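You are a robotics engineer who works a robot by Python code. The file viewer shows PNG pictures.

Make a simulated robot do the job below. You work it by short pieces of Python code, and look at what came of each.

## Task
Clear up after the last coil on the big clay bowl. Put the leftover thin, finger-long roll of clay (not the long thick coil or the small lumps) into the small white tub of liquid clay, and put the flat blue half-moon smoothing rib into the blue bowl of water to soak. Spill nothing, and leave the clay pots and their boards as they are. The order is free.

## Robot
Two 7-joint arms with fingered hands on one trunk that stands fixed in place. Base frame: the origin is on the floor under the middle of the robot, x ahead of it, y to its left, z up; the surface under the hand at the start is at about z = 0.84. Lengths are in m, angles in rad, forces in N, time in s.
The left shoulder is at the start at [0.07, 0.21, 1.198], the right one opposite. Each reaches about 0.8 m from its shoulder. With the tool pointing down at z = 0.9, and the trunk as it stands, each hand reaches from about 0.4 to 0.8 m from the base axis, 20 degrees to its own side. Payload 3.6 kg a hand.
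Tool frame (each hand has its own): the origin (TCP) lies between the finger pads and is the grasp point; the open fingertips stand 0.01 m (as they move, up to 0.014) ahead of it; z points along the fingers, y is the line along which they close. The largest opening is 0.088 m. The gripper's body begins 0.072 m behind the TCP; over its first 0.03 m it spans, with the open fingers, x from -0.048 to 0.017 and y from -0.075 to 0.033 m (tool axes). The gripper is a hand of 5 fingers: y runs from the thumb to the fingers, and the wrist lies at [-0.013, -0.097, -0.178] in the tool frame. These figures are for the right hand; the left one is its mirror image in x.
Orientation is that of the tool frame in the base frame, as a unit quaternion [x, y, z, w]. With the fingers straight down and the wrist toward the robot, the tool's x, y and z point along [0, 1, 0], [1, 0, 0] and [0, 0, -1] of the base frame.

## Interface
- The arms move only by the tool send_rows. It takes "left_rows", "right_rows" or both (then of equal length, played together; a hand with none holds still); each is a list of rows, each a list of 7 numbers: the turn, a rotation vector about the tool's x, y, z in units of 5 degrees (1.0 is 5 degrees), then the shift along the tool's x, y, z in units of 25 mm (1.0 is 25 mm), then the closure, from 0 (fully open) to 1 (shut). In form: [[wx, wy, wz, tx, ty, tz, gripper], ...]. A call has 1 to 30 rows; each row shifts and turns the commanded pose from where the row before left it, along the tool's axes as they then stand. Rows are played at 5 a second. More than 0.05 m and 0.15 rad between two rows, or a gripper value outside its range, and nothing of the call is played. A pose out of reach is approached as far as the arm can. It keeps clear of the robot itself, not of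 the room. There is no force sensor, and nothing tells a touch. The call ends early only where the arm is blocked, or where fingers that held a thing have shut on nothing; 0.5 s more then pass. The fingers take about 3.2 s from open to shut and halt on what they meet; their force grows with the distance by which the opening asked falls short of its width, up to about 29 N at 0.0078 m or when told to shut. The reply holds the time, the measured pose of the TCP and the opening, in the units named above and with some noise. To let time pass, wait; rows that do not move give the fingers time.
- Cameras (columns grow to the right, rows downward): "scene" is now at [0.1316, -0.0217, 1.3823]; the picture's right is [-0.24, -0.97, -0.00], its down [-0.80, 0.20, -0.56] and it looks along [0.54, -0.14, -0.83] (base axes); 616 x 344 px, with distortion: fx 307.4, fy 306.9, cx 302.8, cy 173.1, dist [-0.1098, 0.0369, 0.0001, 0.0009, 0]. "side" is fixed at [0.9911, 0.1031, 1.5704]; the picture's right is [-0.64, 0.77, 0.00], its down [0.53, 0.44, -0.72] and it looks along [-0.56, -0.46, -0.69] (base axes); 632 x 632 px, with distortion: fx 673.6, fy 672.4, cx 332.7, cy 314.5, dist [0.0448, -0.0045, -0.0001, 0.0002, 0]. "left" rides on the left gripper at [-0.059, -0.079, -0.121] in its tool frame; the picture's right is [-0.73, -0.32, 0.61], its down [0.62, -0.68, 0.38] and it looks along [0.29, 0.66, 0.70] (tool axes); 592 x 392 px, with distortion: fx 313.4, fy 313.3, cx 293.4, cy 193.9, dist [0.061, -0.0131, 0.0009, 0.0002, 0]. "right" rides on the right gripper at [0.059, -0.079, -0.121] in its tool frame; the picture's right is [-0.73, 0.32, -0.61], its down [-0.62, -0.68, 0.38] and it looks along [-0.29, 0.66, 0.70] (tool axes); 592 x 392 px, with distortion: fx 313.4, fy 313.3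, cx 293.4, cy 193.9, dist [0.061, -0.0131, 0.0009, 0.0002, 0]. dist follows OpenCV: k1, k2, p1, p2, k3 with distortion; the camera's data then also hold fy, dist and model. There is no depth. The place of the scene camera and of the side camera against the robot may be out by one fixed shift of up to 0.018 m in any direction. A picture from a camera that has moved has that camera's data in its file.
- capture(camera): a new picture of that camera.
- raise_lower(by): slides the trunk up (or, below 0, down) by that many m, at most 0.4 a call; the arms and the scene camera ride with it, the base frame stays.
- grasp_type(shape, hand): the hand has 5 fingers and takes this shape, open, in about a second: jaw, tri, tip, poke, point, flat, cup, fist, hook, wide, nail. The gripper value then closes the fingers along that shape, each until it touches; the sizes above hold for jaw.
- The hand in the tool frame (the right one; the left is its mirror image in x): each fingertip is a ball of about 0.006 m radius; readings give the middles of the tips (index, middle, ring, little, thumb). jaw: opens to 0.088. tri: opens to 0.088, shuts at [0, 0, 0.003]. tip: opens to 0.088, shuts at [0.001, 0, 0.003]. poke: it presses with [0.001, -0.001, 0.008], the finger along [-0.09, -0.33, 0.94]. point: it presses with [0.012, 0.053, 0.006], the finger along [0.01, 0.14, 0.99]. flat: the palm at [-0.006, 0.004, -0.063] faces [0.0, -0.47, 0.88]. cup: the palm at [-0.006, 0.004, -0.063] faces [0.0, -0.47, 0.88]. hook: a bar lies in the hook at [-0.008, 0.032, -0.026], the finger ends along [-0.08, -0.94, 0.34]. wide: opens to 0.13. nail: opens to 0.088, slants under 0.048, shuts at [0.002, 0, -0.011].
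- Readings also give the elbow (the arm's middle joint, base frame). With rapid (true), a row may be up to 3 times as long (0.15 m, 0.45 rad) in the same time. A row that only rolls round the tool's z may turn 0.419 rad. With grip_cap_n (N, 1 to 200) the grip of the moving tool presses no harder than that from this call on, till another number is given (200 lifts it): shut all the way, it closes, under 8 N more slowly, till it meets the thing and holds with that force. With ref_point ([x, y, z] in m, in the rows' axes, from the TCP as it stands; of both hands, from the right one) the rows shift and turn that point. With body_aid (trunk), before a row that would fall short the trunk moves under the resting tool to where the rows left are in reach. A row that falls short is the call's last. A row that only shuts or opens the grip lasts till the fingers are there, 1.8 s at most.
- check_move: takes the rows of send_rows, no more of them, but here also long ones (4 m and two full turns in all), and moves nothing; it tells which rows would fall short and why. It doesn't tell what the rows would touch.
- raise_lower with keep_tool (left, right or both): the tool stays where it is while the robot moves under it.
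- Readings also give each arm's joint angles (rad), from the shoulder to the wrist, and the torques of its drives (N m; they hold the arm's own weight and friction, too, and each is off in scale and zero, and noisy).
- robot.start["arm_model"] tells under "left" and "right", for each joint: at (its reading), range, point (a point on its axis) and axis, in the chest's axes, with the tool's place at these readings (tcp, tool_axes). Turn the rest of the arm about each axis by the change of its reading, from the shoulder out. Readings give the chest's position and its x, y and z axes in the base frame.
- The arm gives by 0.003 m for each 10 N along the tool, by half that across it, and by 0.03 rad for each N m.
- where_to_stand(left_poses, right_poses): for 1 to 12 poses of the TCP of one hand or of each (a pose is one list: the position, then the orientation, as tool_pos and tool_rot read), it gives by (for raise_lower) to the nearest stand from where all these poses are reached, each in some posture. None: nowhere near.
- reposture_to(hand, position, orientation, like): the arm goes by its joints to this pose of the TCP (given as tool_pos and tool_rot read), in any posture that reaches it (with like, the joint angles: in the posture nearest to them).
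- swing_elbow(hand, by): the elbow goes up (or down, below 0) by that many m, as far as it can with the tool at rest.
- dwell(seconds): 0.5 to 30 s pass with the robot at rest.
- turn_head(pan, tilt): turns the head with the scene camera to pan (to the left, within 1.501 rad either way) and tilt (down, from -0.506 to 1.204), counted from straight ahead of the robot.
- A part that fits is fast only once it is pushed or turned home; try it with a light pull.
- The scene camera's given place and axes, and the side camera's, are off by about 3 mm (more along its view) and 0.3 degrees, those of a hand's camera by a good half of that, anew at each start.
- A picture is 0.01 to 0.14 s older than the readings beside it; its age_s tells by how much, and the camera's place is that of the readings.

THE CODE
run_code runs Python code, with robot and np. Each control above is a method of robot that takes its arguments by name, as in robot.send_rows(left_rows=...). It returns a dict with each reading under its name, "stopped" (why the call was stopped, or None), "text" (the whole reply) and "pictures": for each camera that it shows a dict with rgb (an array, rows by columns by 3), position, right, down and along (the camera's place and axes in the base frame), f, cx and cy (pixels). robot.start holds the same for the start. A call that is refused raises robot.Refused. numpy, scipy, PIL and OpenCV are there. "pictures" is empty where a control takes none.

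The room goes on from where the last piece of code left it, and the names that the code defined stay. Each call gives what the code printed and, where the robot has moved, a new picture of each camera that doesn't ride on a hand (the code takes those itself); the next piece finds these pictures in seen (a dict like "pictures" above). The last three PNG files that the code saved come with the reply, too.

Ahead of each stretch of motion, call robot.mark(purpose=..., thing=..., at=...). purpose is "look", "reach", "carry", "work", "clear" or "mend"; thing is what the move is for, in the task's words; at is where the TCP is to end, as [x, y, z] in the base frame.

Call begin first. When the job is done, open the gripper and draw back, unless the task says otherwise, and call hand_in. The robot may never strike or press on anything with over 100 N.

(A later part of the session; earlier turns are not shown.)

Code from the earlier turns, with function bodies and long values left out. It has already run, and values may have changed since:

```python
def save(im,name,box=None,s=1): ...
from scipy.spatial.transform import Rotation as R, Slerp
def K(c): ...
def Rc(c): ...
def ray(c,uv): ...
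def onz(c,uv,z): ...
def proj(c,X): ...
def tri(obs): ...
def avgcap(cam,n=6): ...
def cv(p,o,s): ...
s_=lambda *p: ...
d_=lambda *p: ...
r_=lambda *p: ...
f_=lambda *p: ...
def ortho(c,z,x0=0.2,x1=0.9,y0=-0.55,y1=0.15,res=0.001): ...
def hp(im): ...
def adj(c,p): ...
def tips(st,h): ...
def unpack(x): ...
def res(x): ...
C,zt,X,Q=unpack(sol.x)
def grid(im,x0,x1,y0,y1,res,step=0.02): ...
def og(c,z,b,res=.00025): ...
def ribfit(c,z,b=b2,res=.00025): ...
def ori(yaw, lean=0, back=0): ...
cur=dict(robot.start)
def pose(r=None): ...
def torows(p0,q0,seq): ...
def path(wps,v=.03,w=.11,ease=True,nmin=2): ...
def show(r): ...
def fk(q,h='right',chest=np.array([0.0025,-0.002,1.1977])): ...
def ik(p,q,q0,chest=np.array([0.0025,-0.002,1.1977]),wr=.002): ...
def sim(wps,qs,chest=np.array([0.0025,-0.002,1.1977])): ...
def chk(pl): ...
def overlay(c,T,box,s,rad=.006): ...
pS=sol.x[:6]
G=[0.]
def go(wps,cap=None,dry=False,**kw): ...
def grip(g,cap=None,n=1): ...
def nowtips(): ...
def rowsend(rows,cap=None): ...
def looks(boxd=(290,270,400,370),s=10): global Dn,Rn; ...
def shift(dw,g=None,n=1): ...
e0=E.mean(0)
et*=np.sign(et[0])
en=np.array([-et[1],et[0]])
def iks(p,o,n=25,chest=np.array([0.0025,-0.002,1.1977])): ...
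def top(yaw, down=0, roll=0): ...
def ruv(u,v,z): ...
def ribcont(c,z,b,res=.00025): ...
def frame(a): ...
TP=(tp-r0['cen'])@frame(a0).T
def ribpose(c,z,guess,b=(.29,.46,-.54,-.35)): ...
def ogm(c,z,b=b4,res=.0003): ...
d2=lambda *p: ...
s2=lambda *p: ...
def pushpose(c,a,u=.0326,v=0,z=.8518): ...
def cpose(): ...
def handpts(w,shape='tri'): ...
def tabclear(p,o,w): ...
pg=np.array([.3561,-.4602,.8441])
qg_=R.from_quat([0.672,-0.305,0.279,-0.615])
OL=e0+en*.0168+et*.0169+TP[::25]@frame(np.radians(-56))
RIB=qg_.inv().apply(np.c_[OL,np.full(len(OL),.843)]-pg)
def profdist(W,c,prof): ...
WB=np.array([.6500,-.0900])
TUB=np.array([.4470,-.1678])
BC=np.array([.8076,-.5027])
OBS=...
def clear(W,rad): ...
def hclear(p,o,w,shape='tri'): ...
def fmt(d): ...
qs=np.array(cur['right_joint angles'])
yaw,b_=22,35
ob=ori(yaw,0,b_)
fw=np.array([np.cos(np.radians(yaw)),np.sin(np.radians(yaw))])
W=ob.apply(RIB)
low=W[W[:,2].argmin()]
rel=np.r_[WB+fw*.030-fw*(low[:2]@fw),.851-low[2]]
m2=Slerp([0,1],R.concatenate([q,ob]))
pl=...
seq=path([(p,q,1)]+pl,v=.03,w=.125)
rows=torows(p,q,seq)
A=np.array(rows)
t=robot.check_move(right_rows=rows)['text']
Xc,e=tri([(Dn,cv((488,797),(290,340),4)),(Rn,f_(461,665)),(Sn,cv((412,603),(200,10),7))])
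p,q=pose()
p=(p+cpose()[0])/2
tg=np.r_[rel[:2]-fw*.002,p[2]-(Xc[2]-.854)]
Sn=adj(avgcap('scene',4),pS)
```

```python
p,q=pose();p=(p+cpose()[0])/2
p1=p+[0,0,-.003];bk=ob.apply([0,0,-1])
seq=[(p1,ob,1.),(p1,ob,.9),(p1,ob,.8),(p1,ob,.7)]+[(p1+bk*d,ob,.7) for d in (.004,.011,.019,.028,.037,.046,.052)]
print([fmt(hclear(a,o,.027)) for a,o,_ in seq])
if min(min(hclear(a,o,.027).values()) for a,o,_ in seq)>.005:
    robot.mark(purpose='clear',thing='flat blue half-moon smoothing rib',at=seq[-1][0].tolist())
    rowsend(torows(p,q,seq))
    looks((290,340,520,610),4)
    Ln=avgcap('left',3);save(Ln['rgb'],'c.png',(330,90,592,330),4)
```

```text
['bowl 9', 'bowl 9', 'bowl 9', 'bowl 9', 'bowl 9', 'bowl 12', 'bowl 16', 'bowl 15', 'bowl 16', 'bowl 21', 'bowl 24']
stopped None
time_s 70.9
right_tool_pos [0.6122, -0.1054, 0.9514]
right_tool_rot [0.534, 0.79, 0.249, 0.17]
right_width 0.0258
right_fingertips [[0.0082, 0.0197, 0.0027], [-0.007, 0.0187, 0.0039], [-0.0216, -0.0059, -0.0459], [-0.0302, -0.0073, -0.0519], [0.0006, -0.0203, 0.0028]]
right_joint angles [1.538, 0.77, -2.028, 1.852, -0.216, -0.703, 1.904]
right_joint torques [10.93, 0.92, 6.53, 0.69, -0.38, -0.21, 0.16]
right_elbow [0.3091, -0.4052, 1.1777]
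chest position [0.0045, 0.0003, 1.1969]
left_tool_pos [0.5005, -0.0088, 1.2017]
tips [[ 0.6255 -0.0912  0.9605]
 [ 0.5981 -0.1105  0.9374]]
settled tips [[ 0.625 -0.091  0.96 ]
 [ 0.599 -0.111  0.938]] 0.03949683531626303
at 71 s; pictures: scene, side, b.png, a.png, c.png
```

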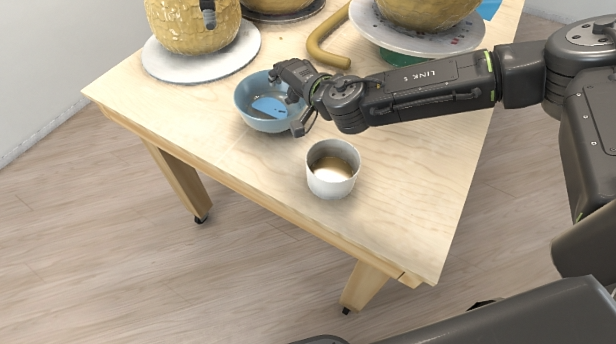

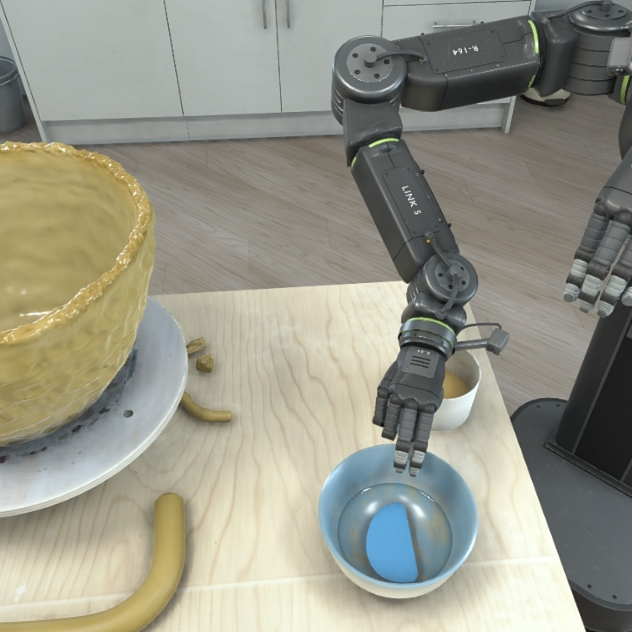

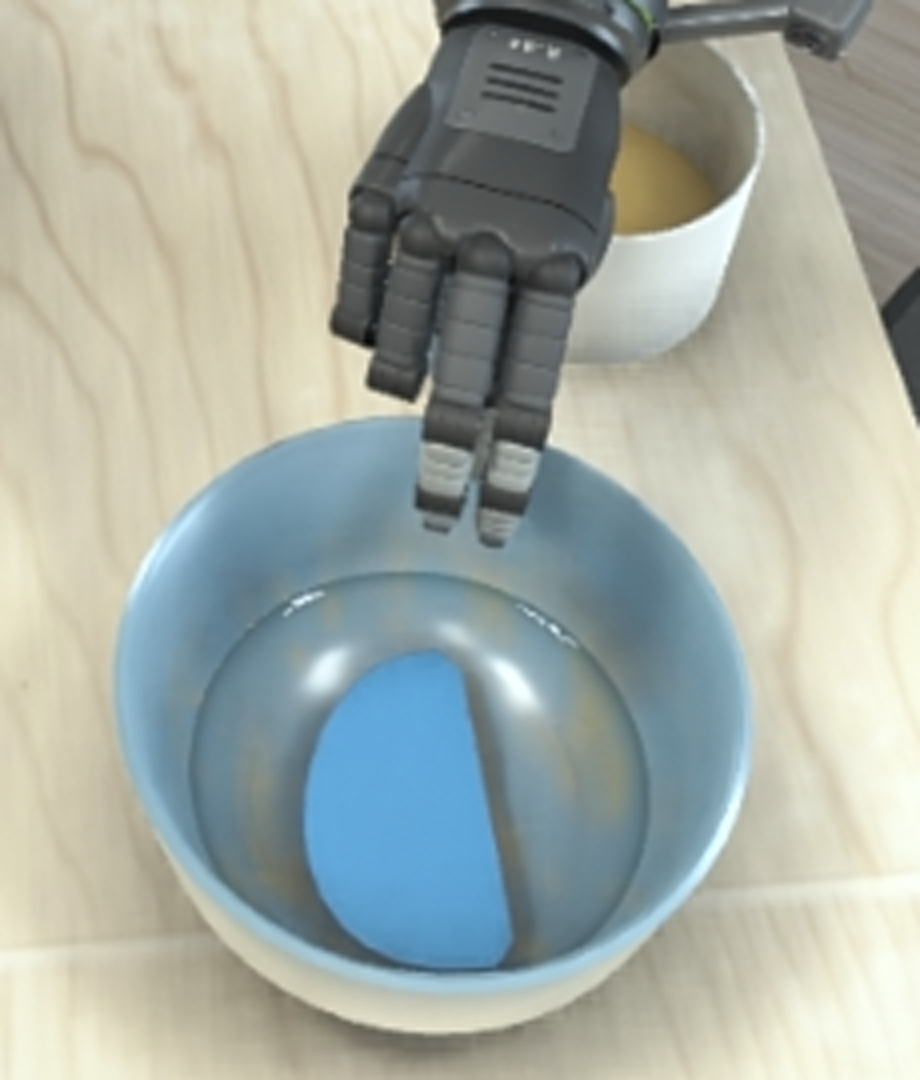

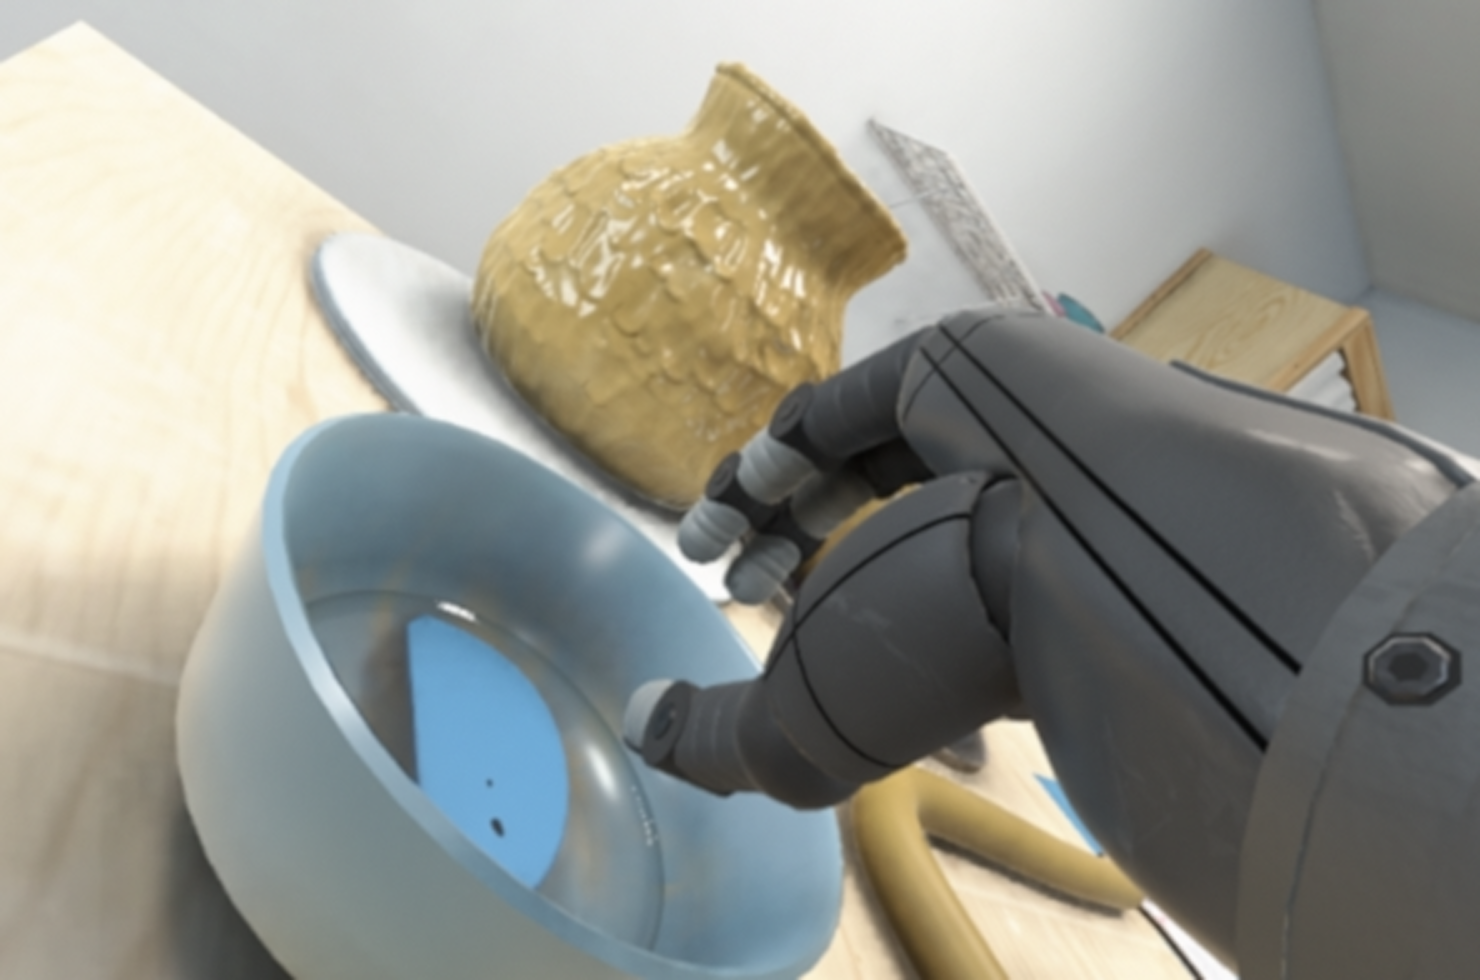

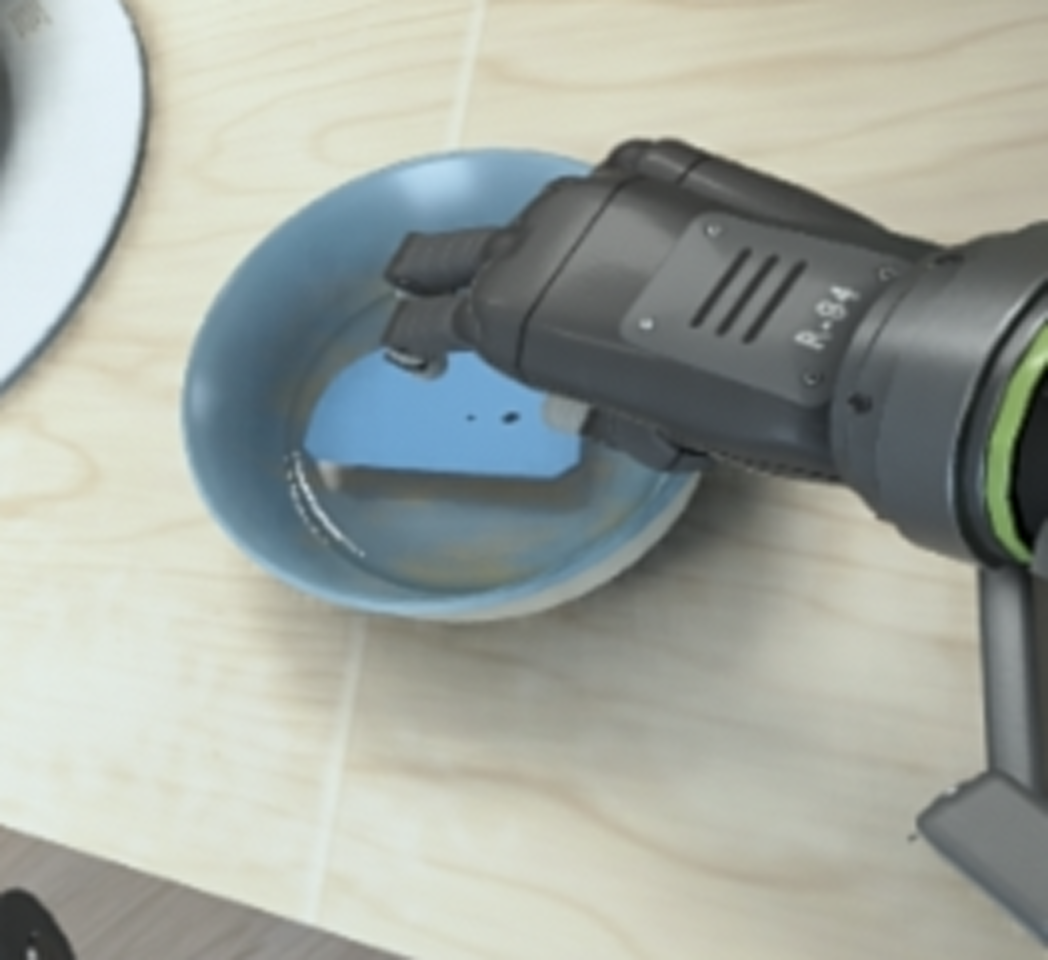

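```python
def rollline(c,z,b=(.62,.70,-.46,-.345),res=.00025,show=None):
    im=ortho(c,z,*b,res).astype(float);s=(im[...,0]-im[...,2])/(im[...,0]+1);m=(s>.36)
    out=[]
    for y in np.arange(-.365,-.45,-.007):
        j=int((b[3]-y)/res);i=np.where(m[:,j])[0]
        out.append((b[1]-(i.min()+i.max())/2*res,y,(i.max()-i.min())*res) if len(i) else (np.nan,y,np.nan))
    return np.array(out)
L_={k:rollline(C[k],.8495) for k in 'SDR'}
print(np.c_[L_['R'][:,1],L_['S'][:,0],L_['D'][:,0],L_['R'][:,0],L_['D'][:,2]])
cl=(L_['S'][:,0]+L_['R'][:,0])/2;ys=L_['R'][:,1];pf=np.polyfit(ys+.4,cl,4)
rx=lambda y:np.polyval(pf,y+.4);ryaw=lambda y:np.degrees(np.arctan(-(rx(y+.007)-rx(y-.007))/.014))
for y in (-.376,-.382,-.388,-.394,-.402):
    print(y,round(rx(y),4),round(ryaw(y)),[(L,b,round(1000*hclear(np.array([rx(y),y,.85])-ori(ryaw(y),L,b).apply([0,0,.003]),ori(ryaw(y),L,b),.028)['board'])) for b in (5,9) for L in (15,20,25,30,35)])
```

```text
[[-0.365   0.6496  0.6509  0.6497  0.0178]
 [-0.372   0.655   0.6542  0.6547  0.02  ]
 [-0.379   0.6603  0.6604  0.6607  0.0192]
 [-0.386   0.6643  0.6647  0.6644  0.0185]
 [-0.393   0.6674  0.6664  0.6665  0.0178]
 [-0.4     0.6689  0.6683  0.6686  0.016 ]
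 [-0.407   0.6695  0.6689  0.6689  0.0148]
 [-0.414   0.6684  0.6675  0.668   0.012 ]
 [-0.421   0.6656  0.6664  0.6659  0.0118]
 [-0.428   0.6652  0.6645  0.6647  0.0145]
 [-0.435   0.6649  0.6589  0.6651  0.0043]
 [-0.442   0.6656     nan  0.6652     nan]
 [-0.449   0.667      nan  0.6661     nan]]
-0.376 0.6584 35 [(15, 5, 2), (20, 5, 7), (25, 5, 13), (30, 5, 18), (35, 5, 25), (15, 9, 4), (20, 9, 9), (25, 9, 13), (30, 9, 19), (35, 9, 25)]
-0.382 0.6623 30 [(15, 5, 0), (20, 5, 3), (25, 5, 9), (30, 5, 13), (35, 5, 18), (15, 9, 2), (20, 9, 5), (25, 9, 9), (30, 9, 14), (35, 9, 19)]
-0.388 0.6652 23 [(15, 5, -3), (20, 5, 0), (25, 5, 4), (30, 5, 9), (35, 5, 13), (15, 9, 1), (20, 9, 3), (25, 9, 7), (30, 9, 10), (35, 9, 14)]
-0.394 0.6673 15 [(15, 5, -4), (20, 5, -1), (25, 5, 1), (30, 5, 6), (35, 5, 9), (15, 9, 1), (20, 9, 1), (25, 9, 5), (30, 9, 7), (35, 9, 10)]
-0.402 0.6686 4 [(15, 5, -4), (20, 5, -1), (25, 5, -1), (30, 5, 2), (35, 5, 7), (15, 9, 1), (20, 9, 0), (25, 9, 2), (30, 9, 6), (35, 9, 8)]
at 71 s; pictures: none, as the robot has not moved
```

```python
for y in (-.396,-.40,-.404):
    print(y,[(L,b,fmt({k:v for k,v in hclear(np.array([rx(y),y,.8485])-ori(ryaw(y),L,b).apply([0,0,.003]),ori(ryaw(y),L,b),.03,'tip').items() if k!='table'})) for b in (3,) for L in (40,45,48)])
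orl=ori(7,46,3);gr=np.array([rx(-.40),-.40,.8485])-orl.apply([0,0,.003])
pre=gr+[-.035,.055,.04]
p,q=pose();p=(p+cpose()[0])/2;m3=Slerp([0,1],R.concatenate([q,orl]))
seq=path([(p,q,.7),([.607,-.18,.962],m3(.35),.55),([.615,-.27,.93],m3(.8),.4),(pre,orl,.3)],v=.03,w=.11)
print([fmt(hclear(a,o,.088*(1-g_))) for a,o,g_ in seq],hclear(pre,orl,.088))
rows=torows(p,q,seq);t=robot.check_move(right_rows=torows(p,q,seq+[(gr,orl,.6)]))['text'];print(t)
if t.startswith('every') and min(min(hclear(a,o,.088*(1-g_)).values()) for a,o,g_ in seq)>.015 and hclear(pre,orl,.088)['board']>.02:
    robot.mark(purpose='reach',thing='leftover thin roll of clay',at=gr.tolist())
    rowsend(rows,cap=10)
    r=robot.grasp_type(shape='tip',hand='right');cur.update(r);G[0]=0
    looks((150,320,400,520),5)
    Sn=adj(avgcap('scene',4),pS);save(Sn['rgb'],'c.png',(300,10,480,150),7)
```

```text
-0.396 [(40, 3, 'board 13'), (45, 3, 'board 18'), (48, 3, 'board 21')]
-0.4 [(40, 3, 'board 12'), (45, 3, 'board 15'), (48, 3, 'board 18')]
-0.404 [(40, 3, 'board 10'), (45, 3, 'board 14'), (48, 3, 'board 16')]
['bowl 25', 'bowl 22', 'bowl 23', 'bowl 32', 'bowl 43', 'bowl 42', 'bowl 47', 'bowl 56', 'tub 50', 'tub 35', 'tub 24', 'tub 23', 'tub 26'] {'bowl': np.float64(0.07097518062105354), 'tub': np.float64(0.02638959364901442), 'board': np.float64(0.043133134489218225), 'big': np.float64(0.10493752919692345), 'table': np.float64(0.0368832021878528)}
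every row is in reach
right fingertips at the last pose, as now bent (base frame): [[0.687, -0.393, 0.845], [0.688, -0.404, 0.855], [0.658, -0.381, 0.898], [0.657, -0.383, 0.909], [0.649, -0.403, 0.848]]
stopped None
time_s 73.9
right_tool_pos [0.6327, -0.3422, 0.8906]
right_tool_rot [0.618, 0.682, -0.243, 0.307]
right_width 0.0616
right_fingertips [[0.0079, 0.0372, 0.0024], [-0.0071, 0.0368, 0.0026], [-0.0216, -0.0059, -0.0459], [-0.0302, -0.0073, -0.0519], [-0.0002, -0.0369, 0.0029]]
right_joint angles [1.595, 0.679, -2.206, 1.501, 0.464, -1.148, 1.052]
right_joint torques [11.46, -0.4, 5.15, -0.82, -0.65, -0.4, 0.19]
right_elbow [0.3256, -0.3859, 1.1882]
chest position [0.0029, -0.0017, 1.1988]
left_tool_pos [0.5004, -0.0089, 1.2018]
tips [[ 0.6695 -0.334   0.885 ]
 [ 0.5965 -0.3488  0.887 ]]
settled tips [[ 0.682 -0.338  0.892]
 [ 0.584 -0.35   0.888]] 0.09881295461628509
at 75 s; pictures: scene, side, b.png, a.png, c.png
```

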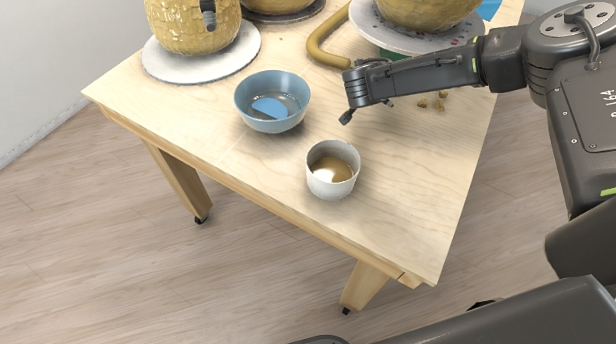

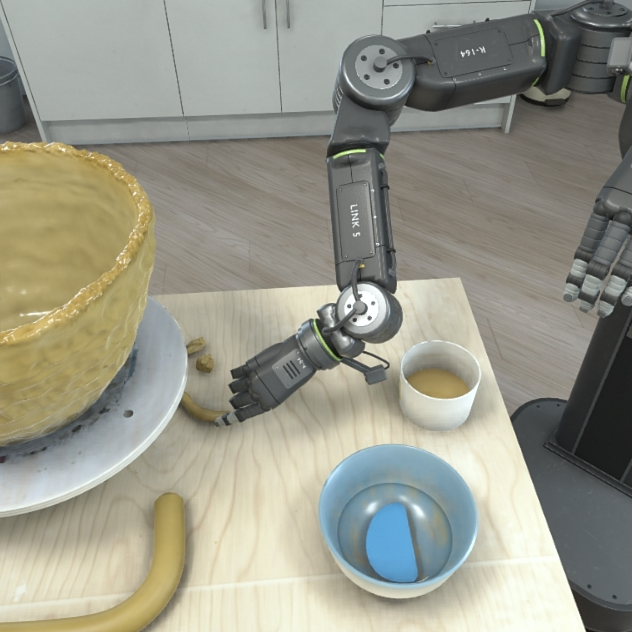

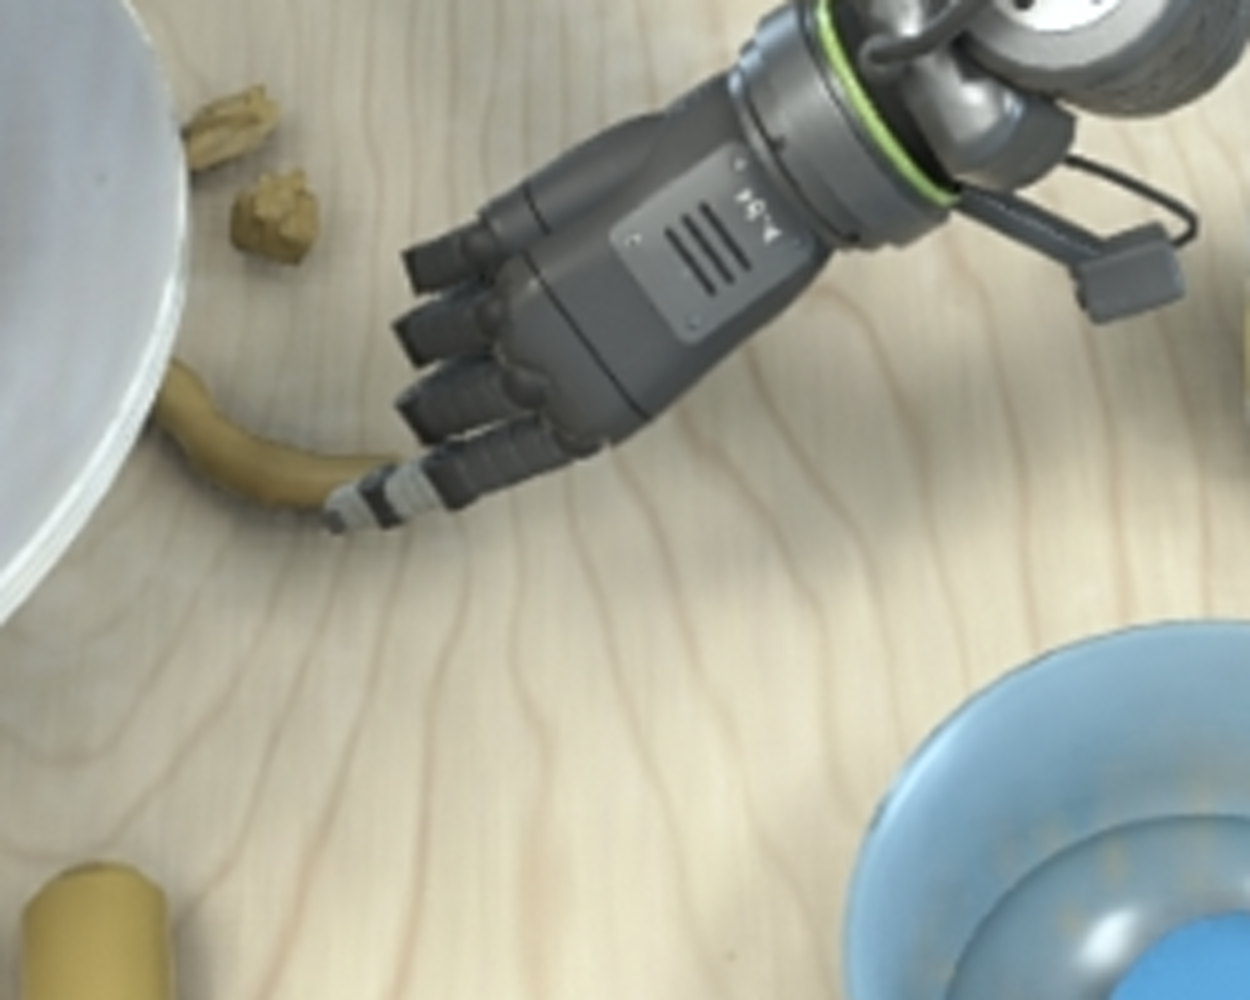

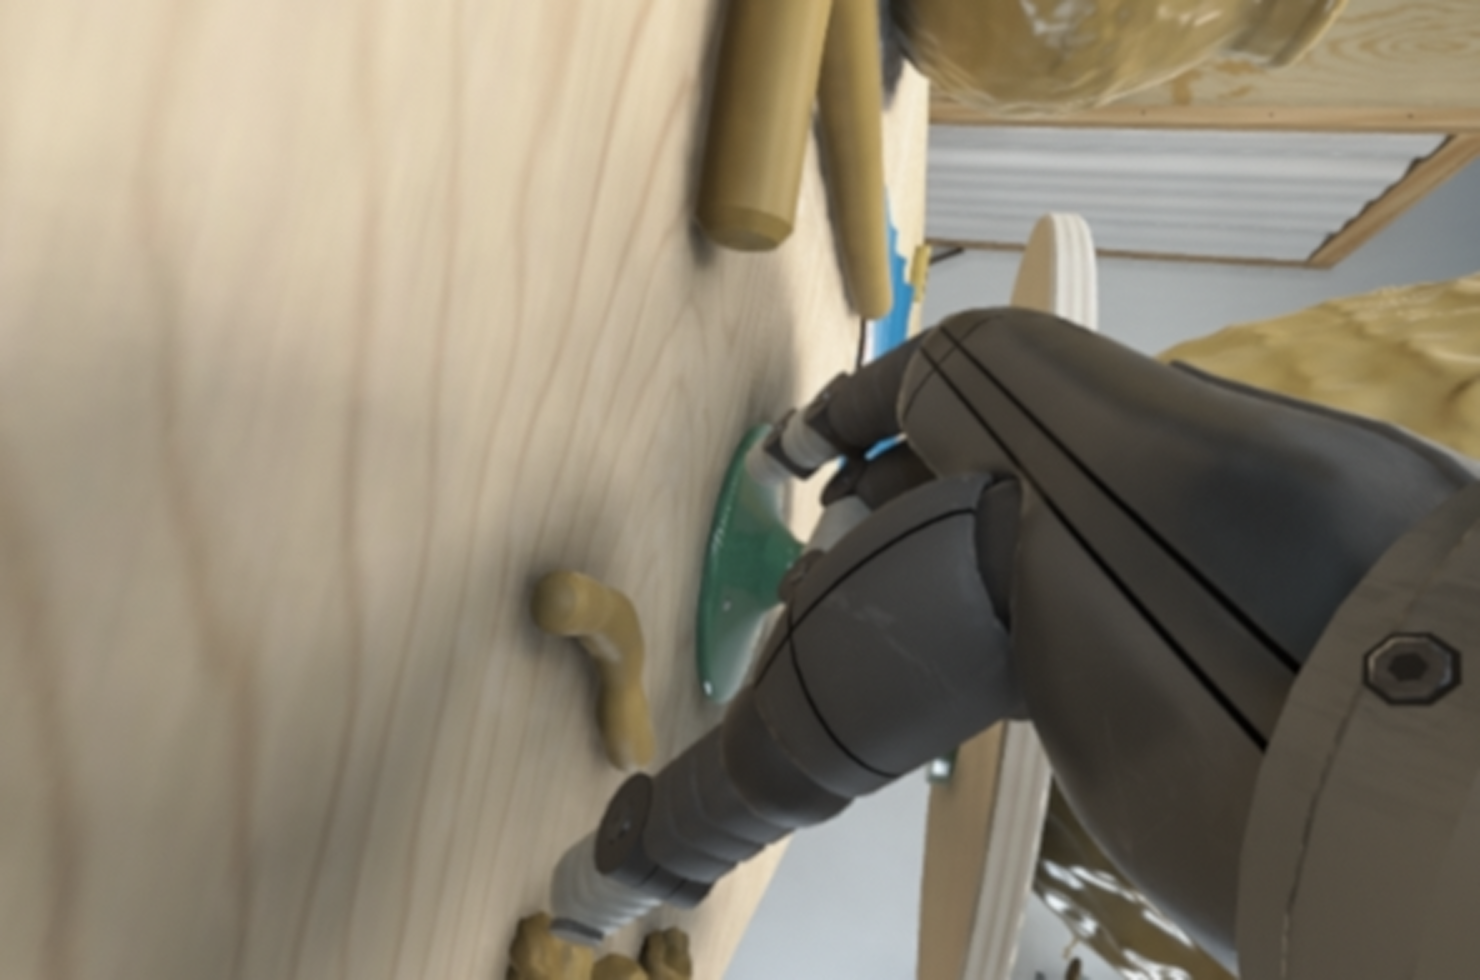

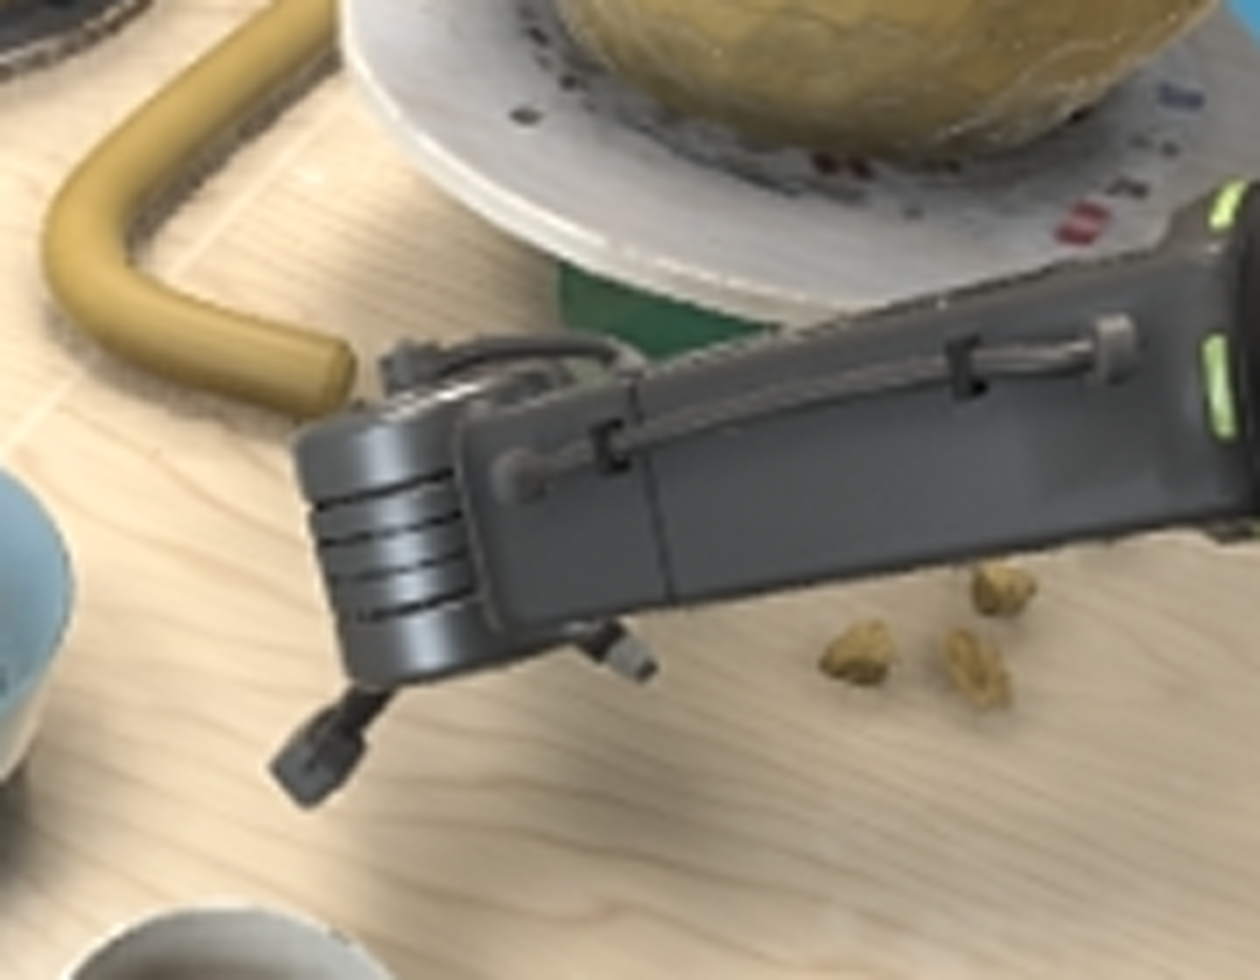

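```python
def oncyl(c,uv,cen,r):
    d=ray(c,uv)[0];o=c['position'][:2]-cen;a=d[:2]@d[:2];b=o@d[:2];t=(-b-np.sqrt(b*b-a*(o@o-r*r)))/a;return c['position']+t*d
for uv in ((1005,735),(968,975),(1048,800),(1025,950),(1057,300),(1097,300)): print(uv,oncyl(Rn,f_(*uv),BC,.1753))
T=nowtips();print(T[0],tips(cur,'right')[0],onz(Dn,cv((343,513),(150,320),5),T[0][2]),tri([(Dn,cv((343,513),(150,320),5)),(Rn,f_(769,467))]))
print('A end',tri([(C['D'],d_(304,468)),(Rn,f_(558,603)),(C['S'],s_(503,490))]))
ctr=np.array([[rx(y),y,.8485] for y in np.arange(-.362,-.45,-.008)])
save(overlay(Rn,ctr,(195,210,285,320),9,.0075),'a.png')
```

```text
(1005, 735) [ 0.6669 -0.3981  0.9555]
(968, 975) [ 0.637  -0.4625  0.9571]
(1048, 800) [ 0.6593 -0.4093  0.9675]
(1025, 950) [ 0.641  -0.4483  0.969 ]
(1057, 300) [ 0.775  -0.3305  0.9559]
(1097, 300) [ 0.7765 -0.3302  0.9669]
[ 0.682 -0.338  0.892] [ 0.6809 -0.3384  0.8925] [[ 0.6817 -0.3382  0.892 ]] (array([ 0.6819, -0.3378,  0.8914]), [0.0007, 0.0007])
A end (array([ 0.6454, -0.3593,  0.8503]), [0.0009, 0.0014, 0.0006])
at 75 s; pictures: scene, side, a.png
```

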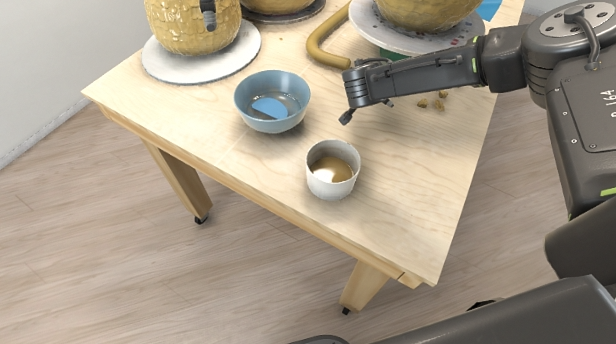

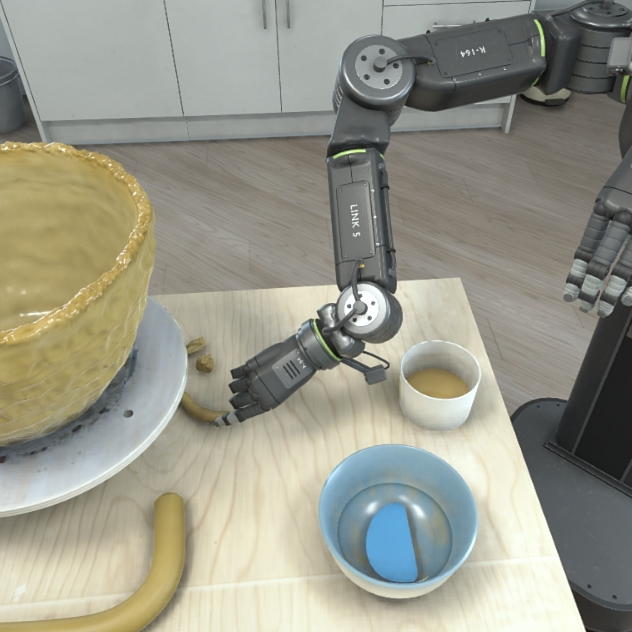

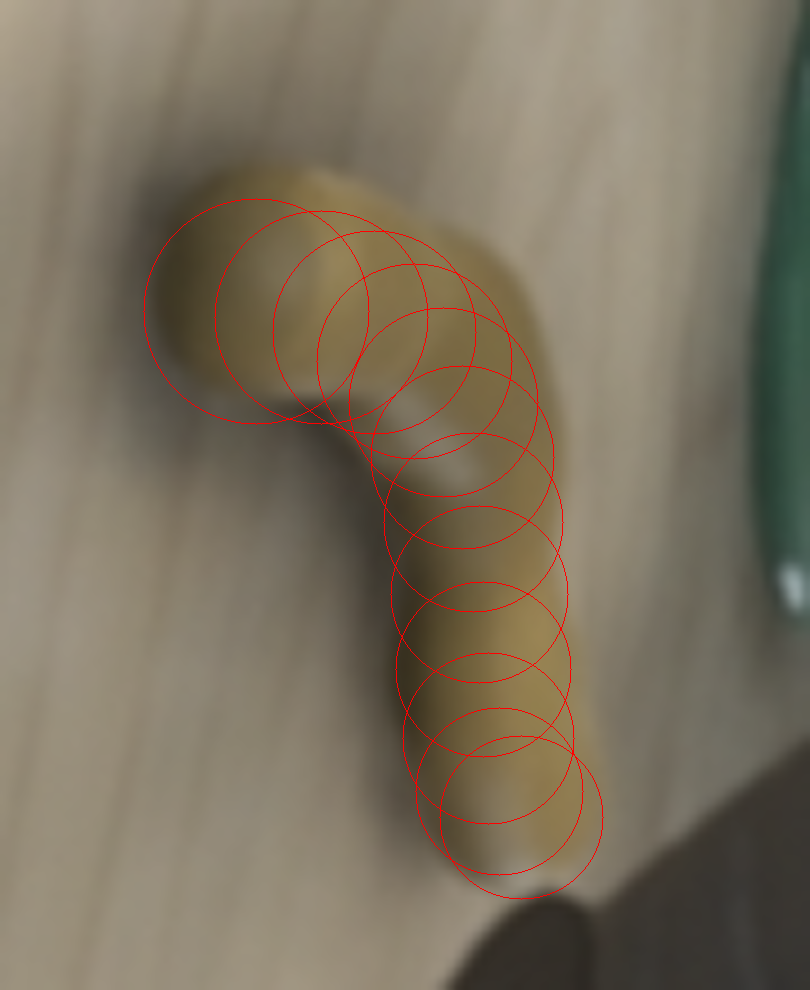

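```python
orl=ori(5,47,1.5);gr=np.array([rx(-.401),-.401,.8487])-orl.apply([0,0,.003])
p,q=pose();p=(p+cpose()[0])/2;sl=Slerp([0,1],R.concatenate([q,orl]))
a1=gr+[-.002,.016,.019]
seq=[(p+(a1-p)*s,sl(s),g_) for s,g_ in ((.08,.3),(.24,.45),(.43,.55),(.63,.6),(.82,.6),(1,.6))]+[(a1+(gr-a1)*s,orl,.6) for s in (.35,.67,.89,1)]
print([round(hclear(a,o,.05,'tip')['board']*1000) for a,o,g_ in seq])
rowsend(torows(p,q,seq))
looks((140,340,320,470),7)
```

```text
[40, 33, 26, 22, 20, 11, 10, 12, 15, 16]
stopped None
time_s 77.3
right_tool_pos [0.6693, -0.3987, 0.8507]
right_tool_rot [0.621, 0.674, -0.259, 0.304]
right_width 0.0355
right_fingertips [[-0.0002, 0.0229, 0.0034], [-0.0071, -0.0032, -0.0399], [-0.0216, -0.0059, -0.0459], [-0.0311, -0.0067, -0.0522], [0.0003, -0.0252, 0.0022]]
right_joint angles [1.424, 0.634, -2.105, 1.136, 0.452, -0.942, 0.932]
right_joint torques [12.09, 0.86, 4.82, -1.27, -0.55, -0.25, 0.16]
right_elbow [0.3265, -0.373, 1.1429]
chest position [0.0045, -0.0012, 1.1971]
left_tool_pos [0.5004, -0.009, 1.2019]
tips [[ 0.6924 -0.3992  0.8492]
 [ 0.6444 -0.4025  0.8483]]
settled tips [[ 0.692 -0.399  0.85 ]
 [ 0.644 -0.402  0.849]] 0.048104053883222704
at 77 s; pictures: scene, side, b.png, a.png
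```

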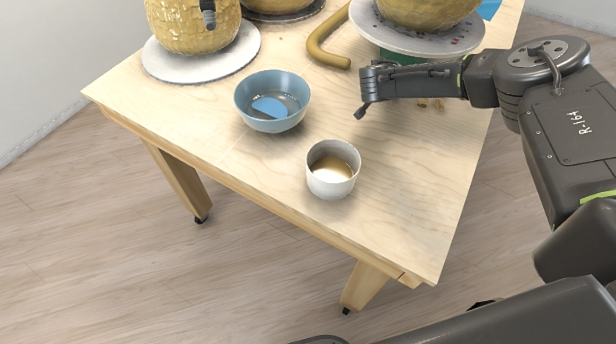

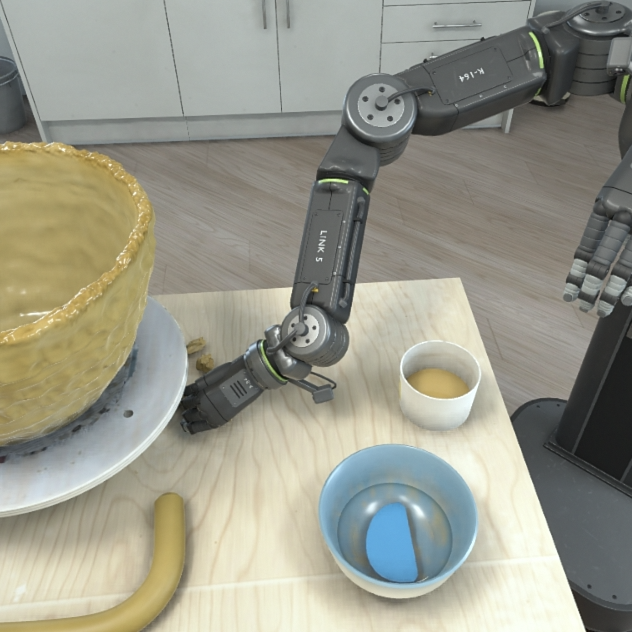

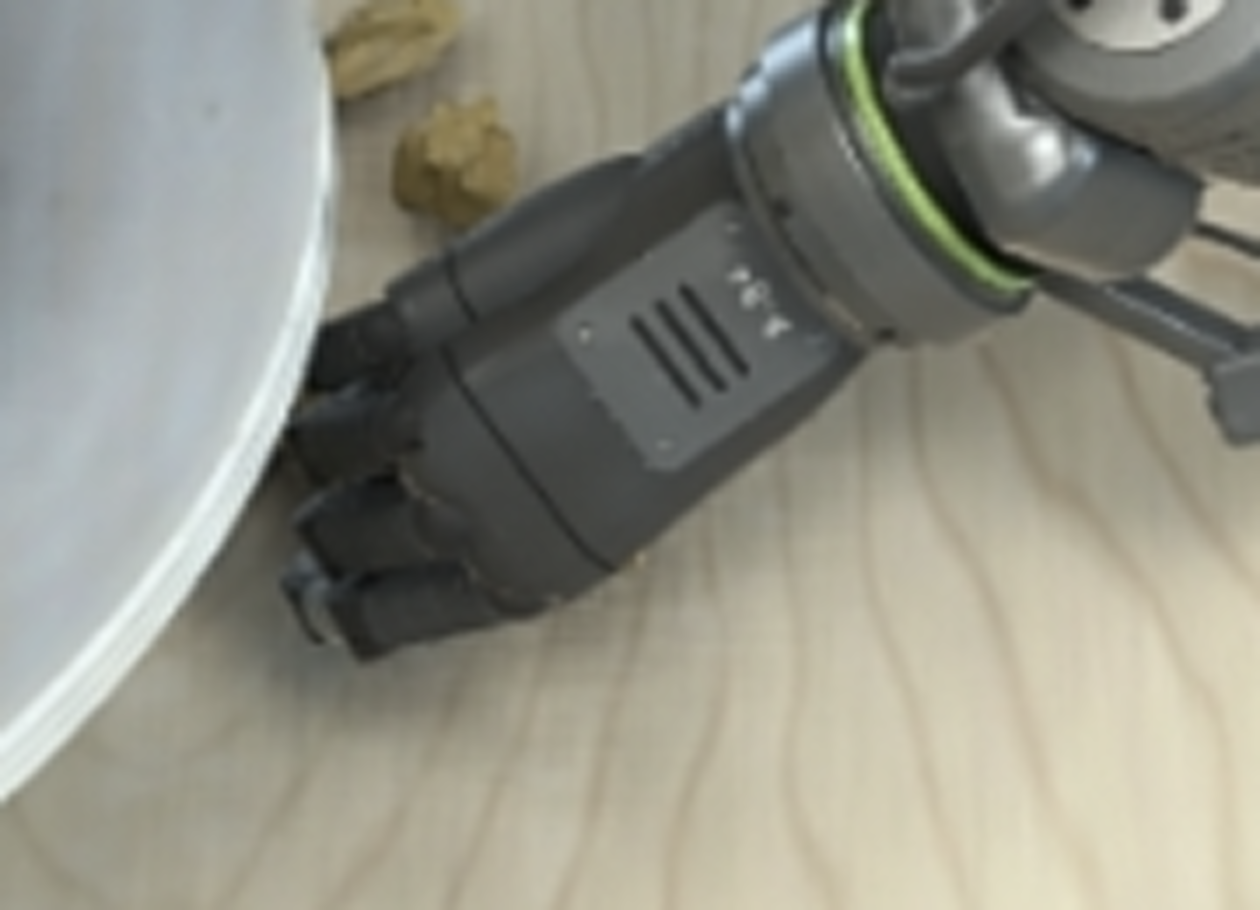

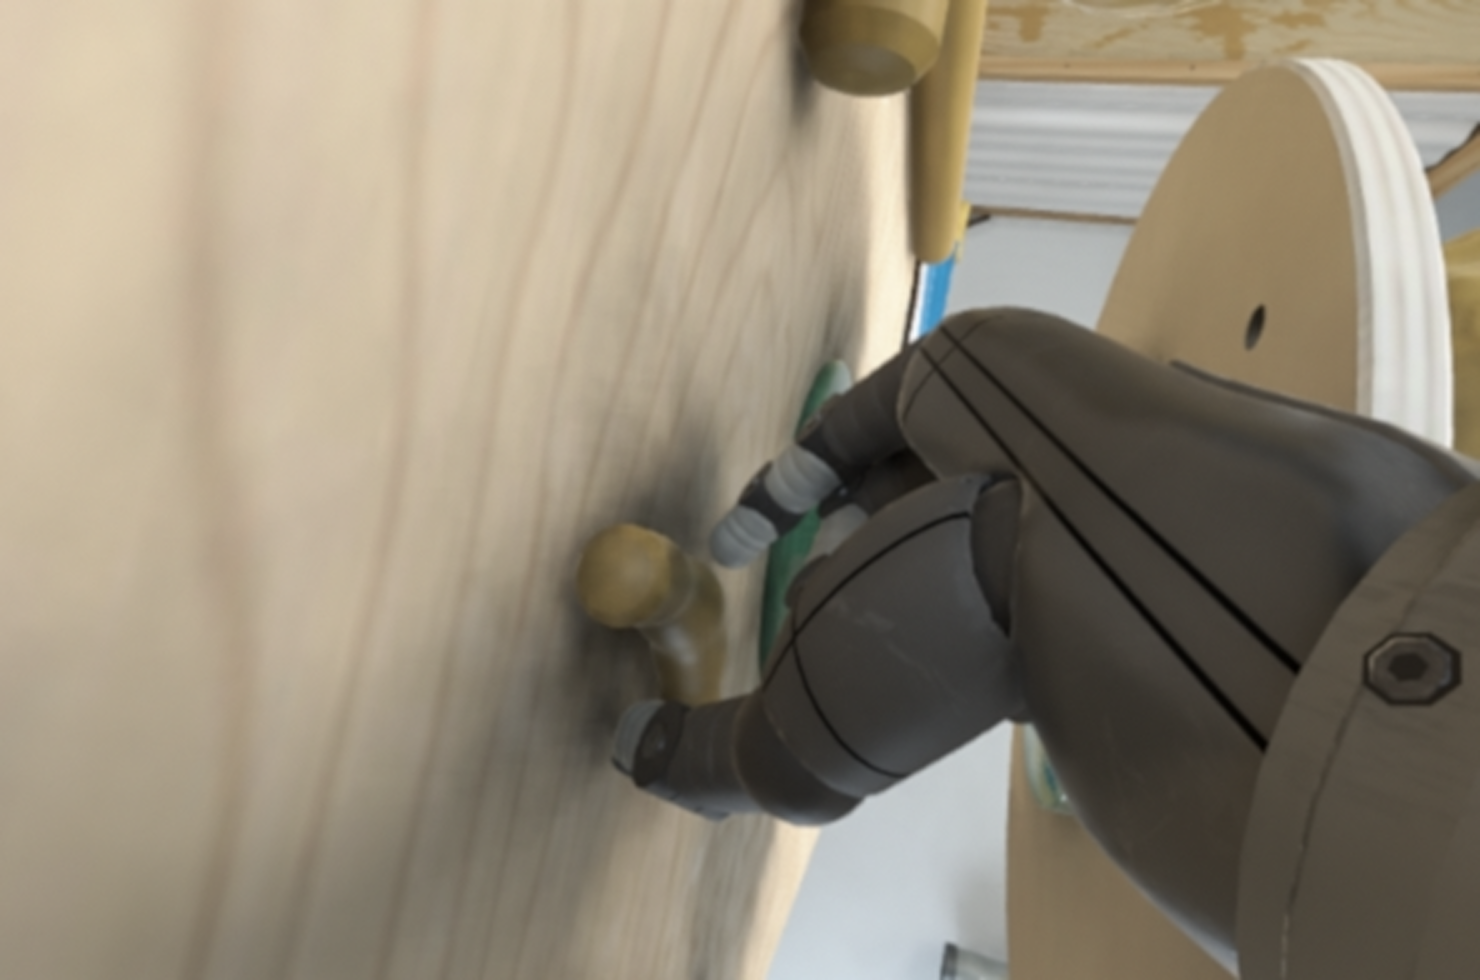

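```python
T=(nowtips()+tips(cur,'right'))/2
print((proj(Rn,[T[0],T[4],(T[0]+T[4])/2,[rx(-.401),-.401,.8485],[.6454,-.3593,.8485]])+.5)*2.5)
rowsend(shift([0,0,-.0008],g=.7)+[[0,0,0,0,0,0,1.]]*2,cap=6)
looks((140,340,320,470),7)
save(Rn['rgb'],'c.png',(210,170,350,330),7)
```

```text
[[726.2373 559.8111]
 [638.1508 758.4684]
 [687.0264 648.1655]
 [684.8317 647.2623]
 [610.6508 586.2616]]
stopped None
time_s 80.1
right_tool_pos [0.6688, -0.397, 0.8522]
right_tool_rot [0.621, 0.674, -0.259, 0.304]
right_width 0.0049
right_fingertips [[0.0011, 0.0101, 0.0044], [-0.0065, -0.0025, -0.0464], [-0.0204, -0.0062, -0.0518], [-0.0302, -0.0078, -0.0568], [-0.0007, -0.0132, 0.0034]]
right_joint angles [1.421, 0.632, -2.103, 1.133, 0.45, -0.942, 0.934]
right_joint torques [11.63, 2.21, 4.09, -0.62, -0.14, -0.29, 0.16]
right_elbow [0.3244, -0.3696, 1.1446]
chest position [0.0045, -0.001, 1.1971]
left_tool_pos [0.5004, -0.0089, 1.2018]
tips [[ 0.6792 -0.3985  0.8487]
 [ 0.656  -0.4012  0.85  ]]
settled tips [[ 0.679 -0.401  0.847]
 [ 0.657 -0.403  0.849]] 0.022181073012818856
at 80 s; pictures: scene, side, b.png, a.png, c.png
```

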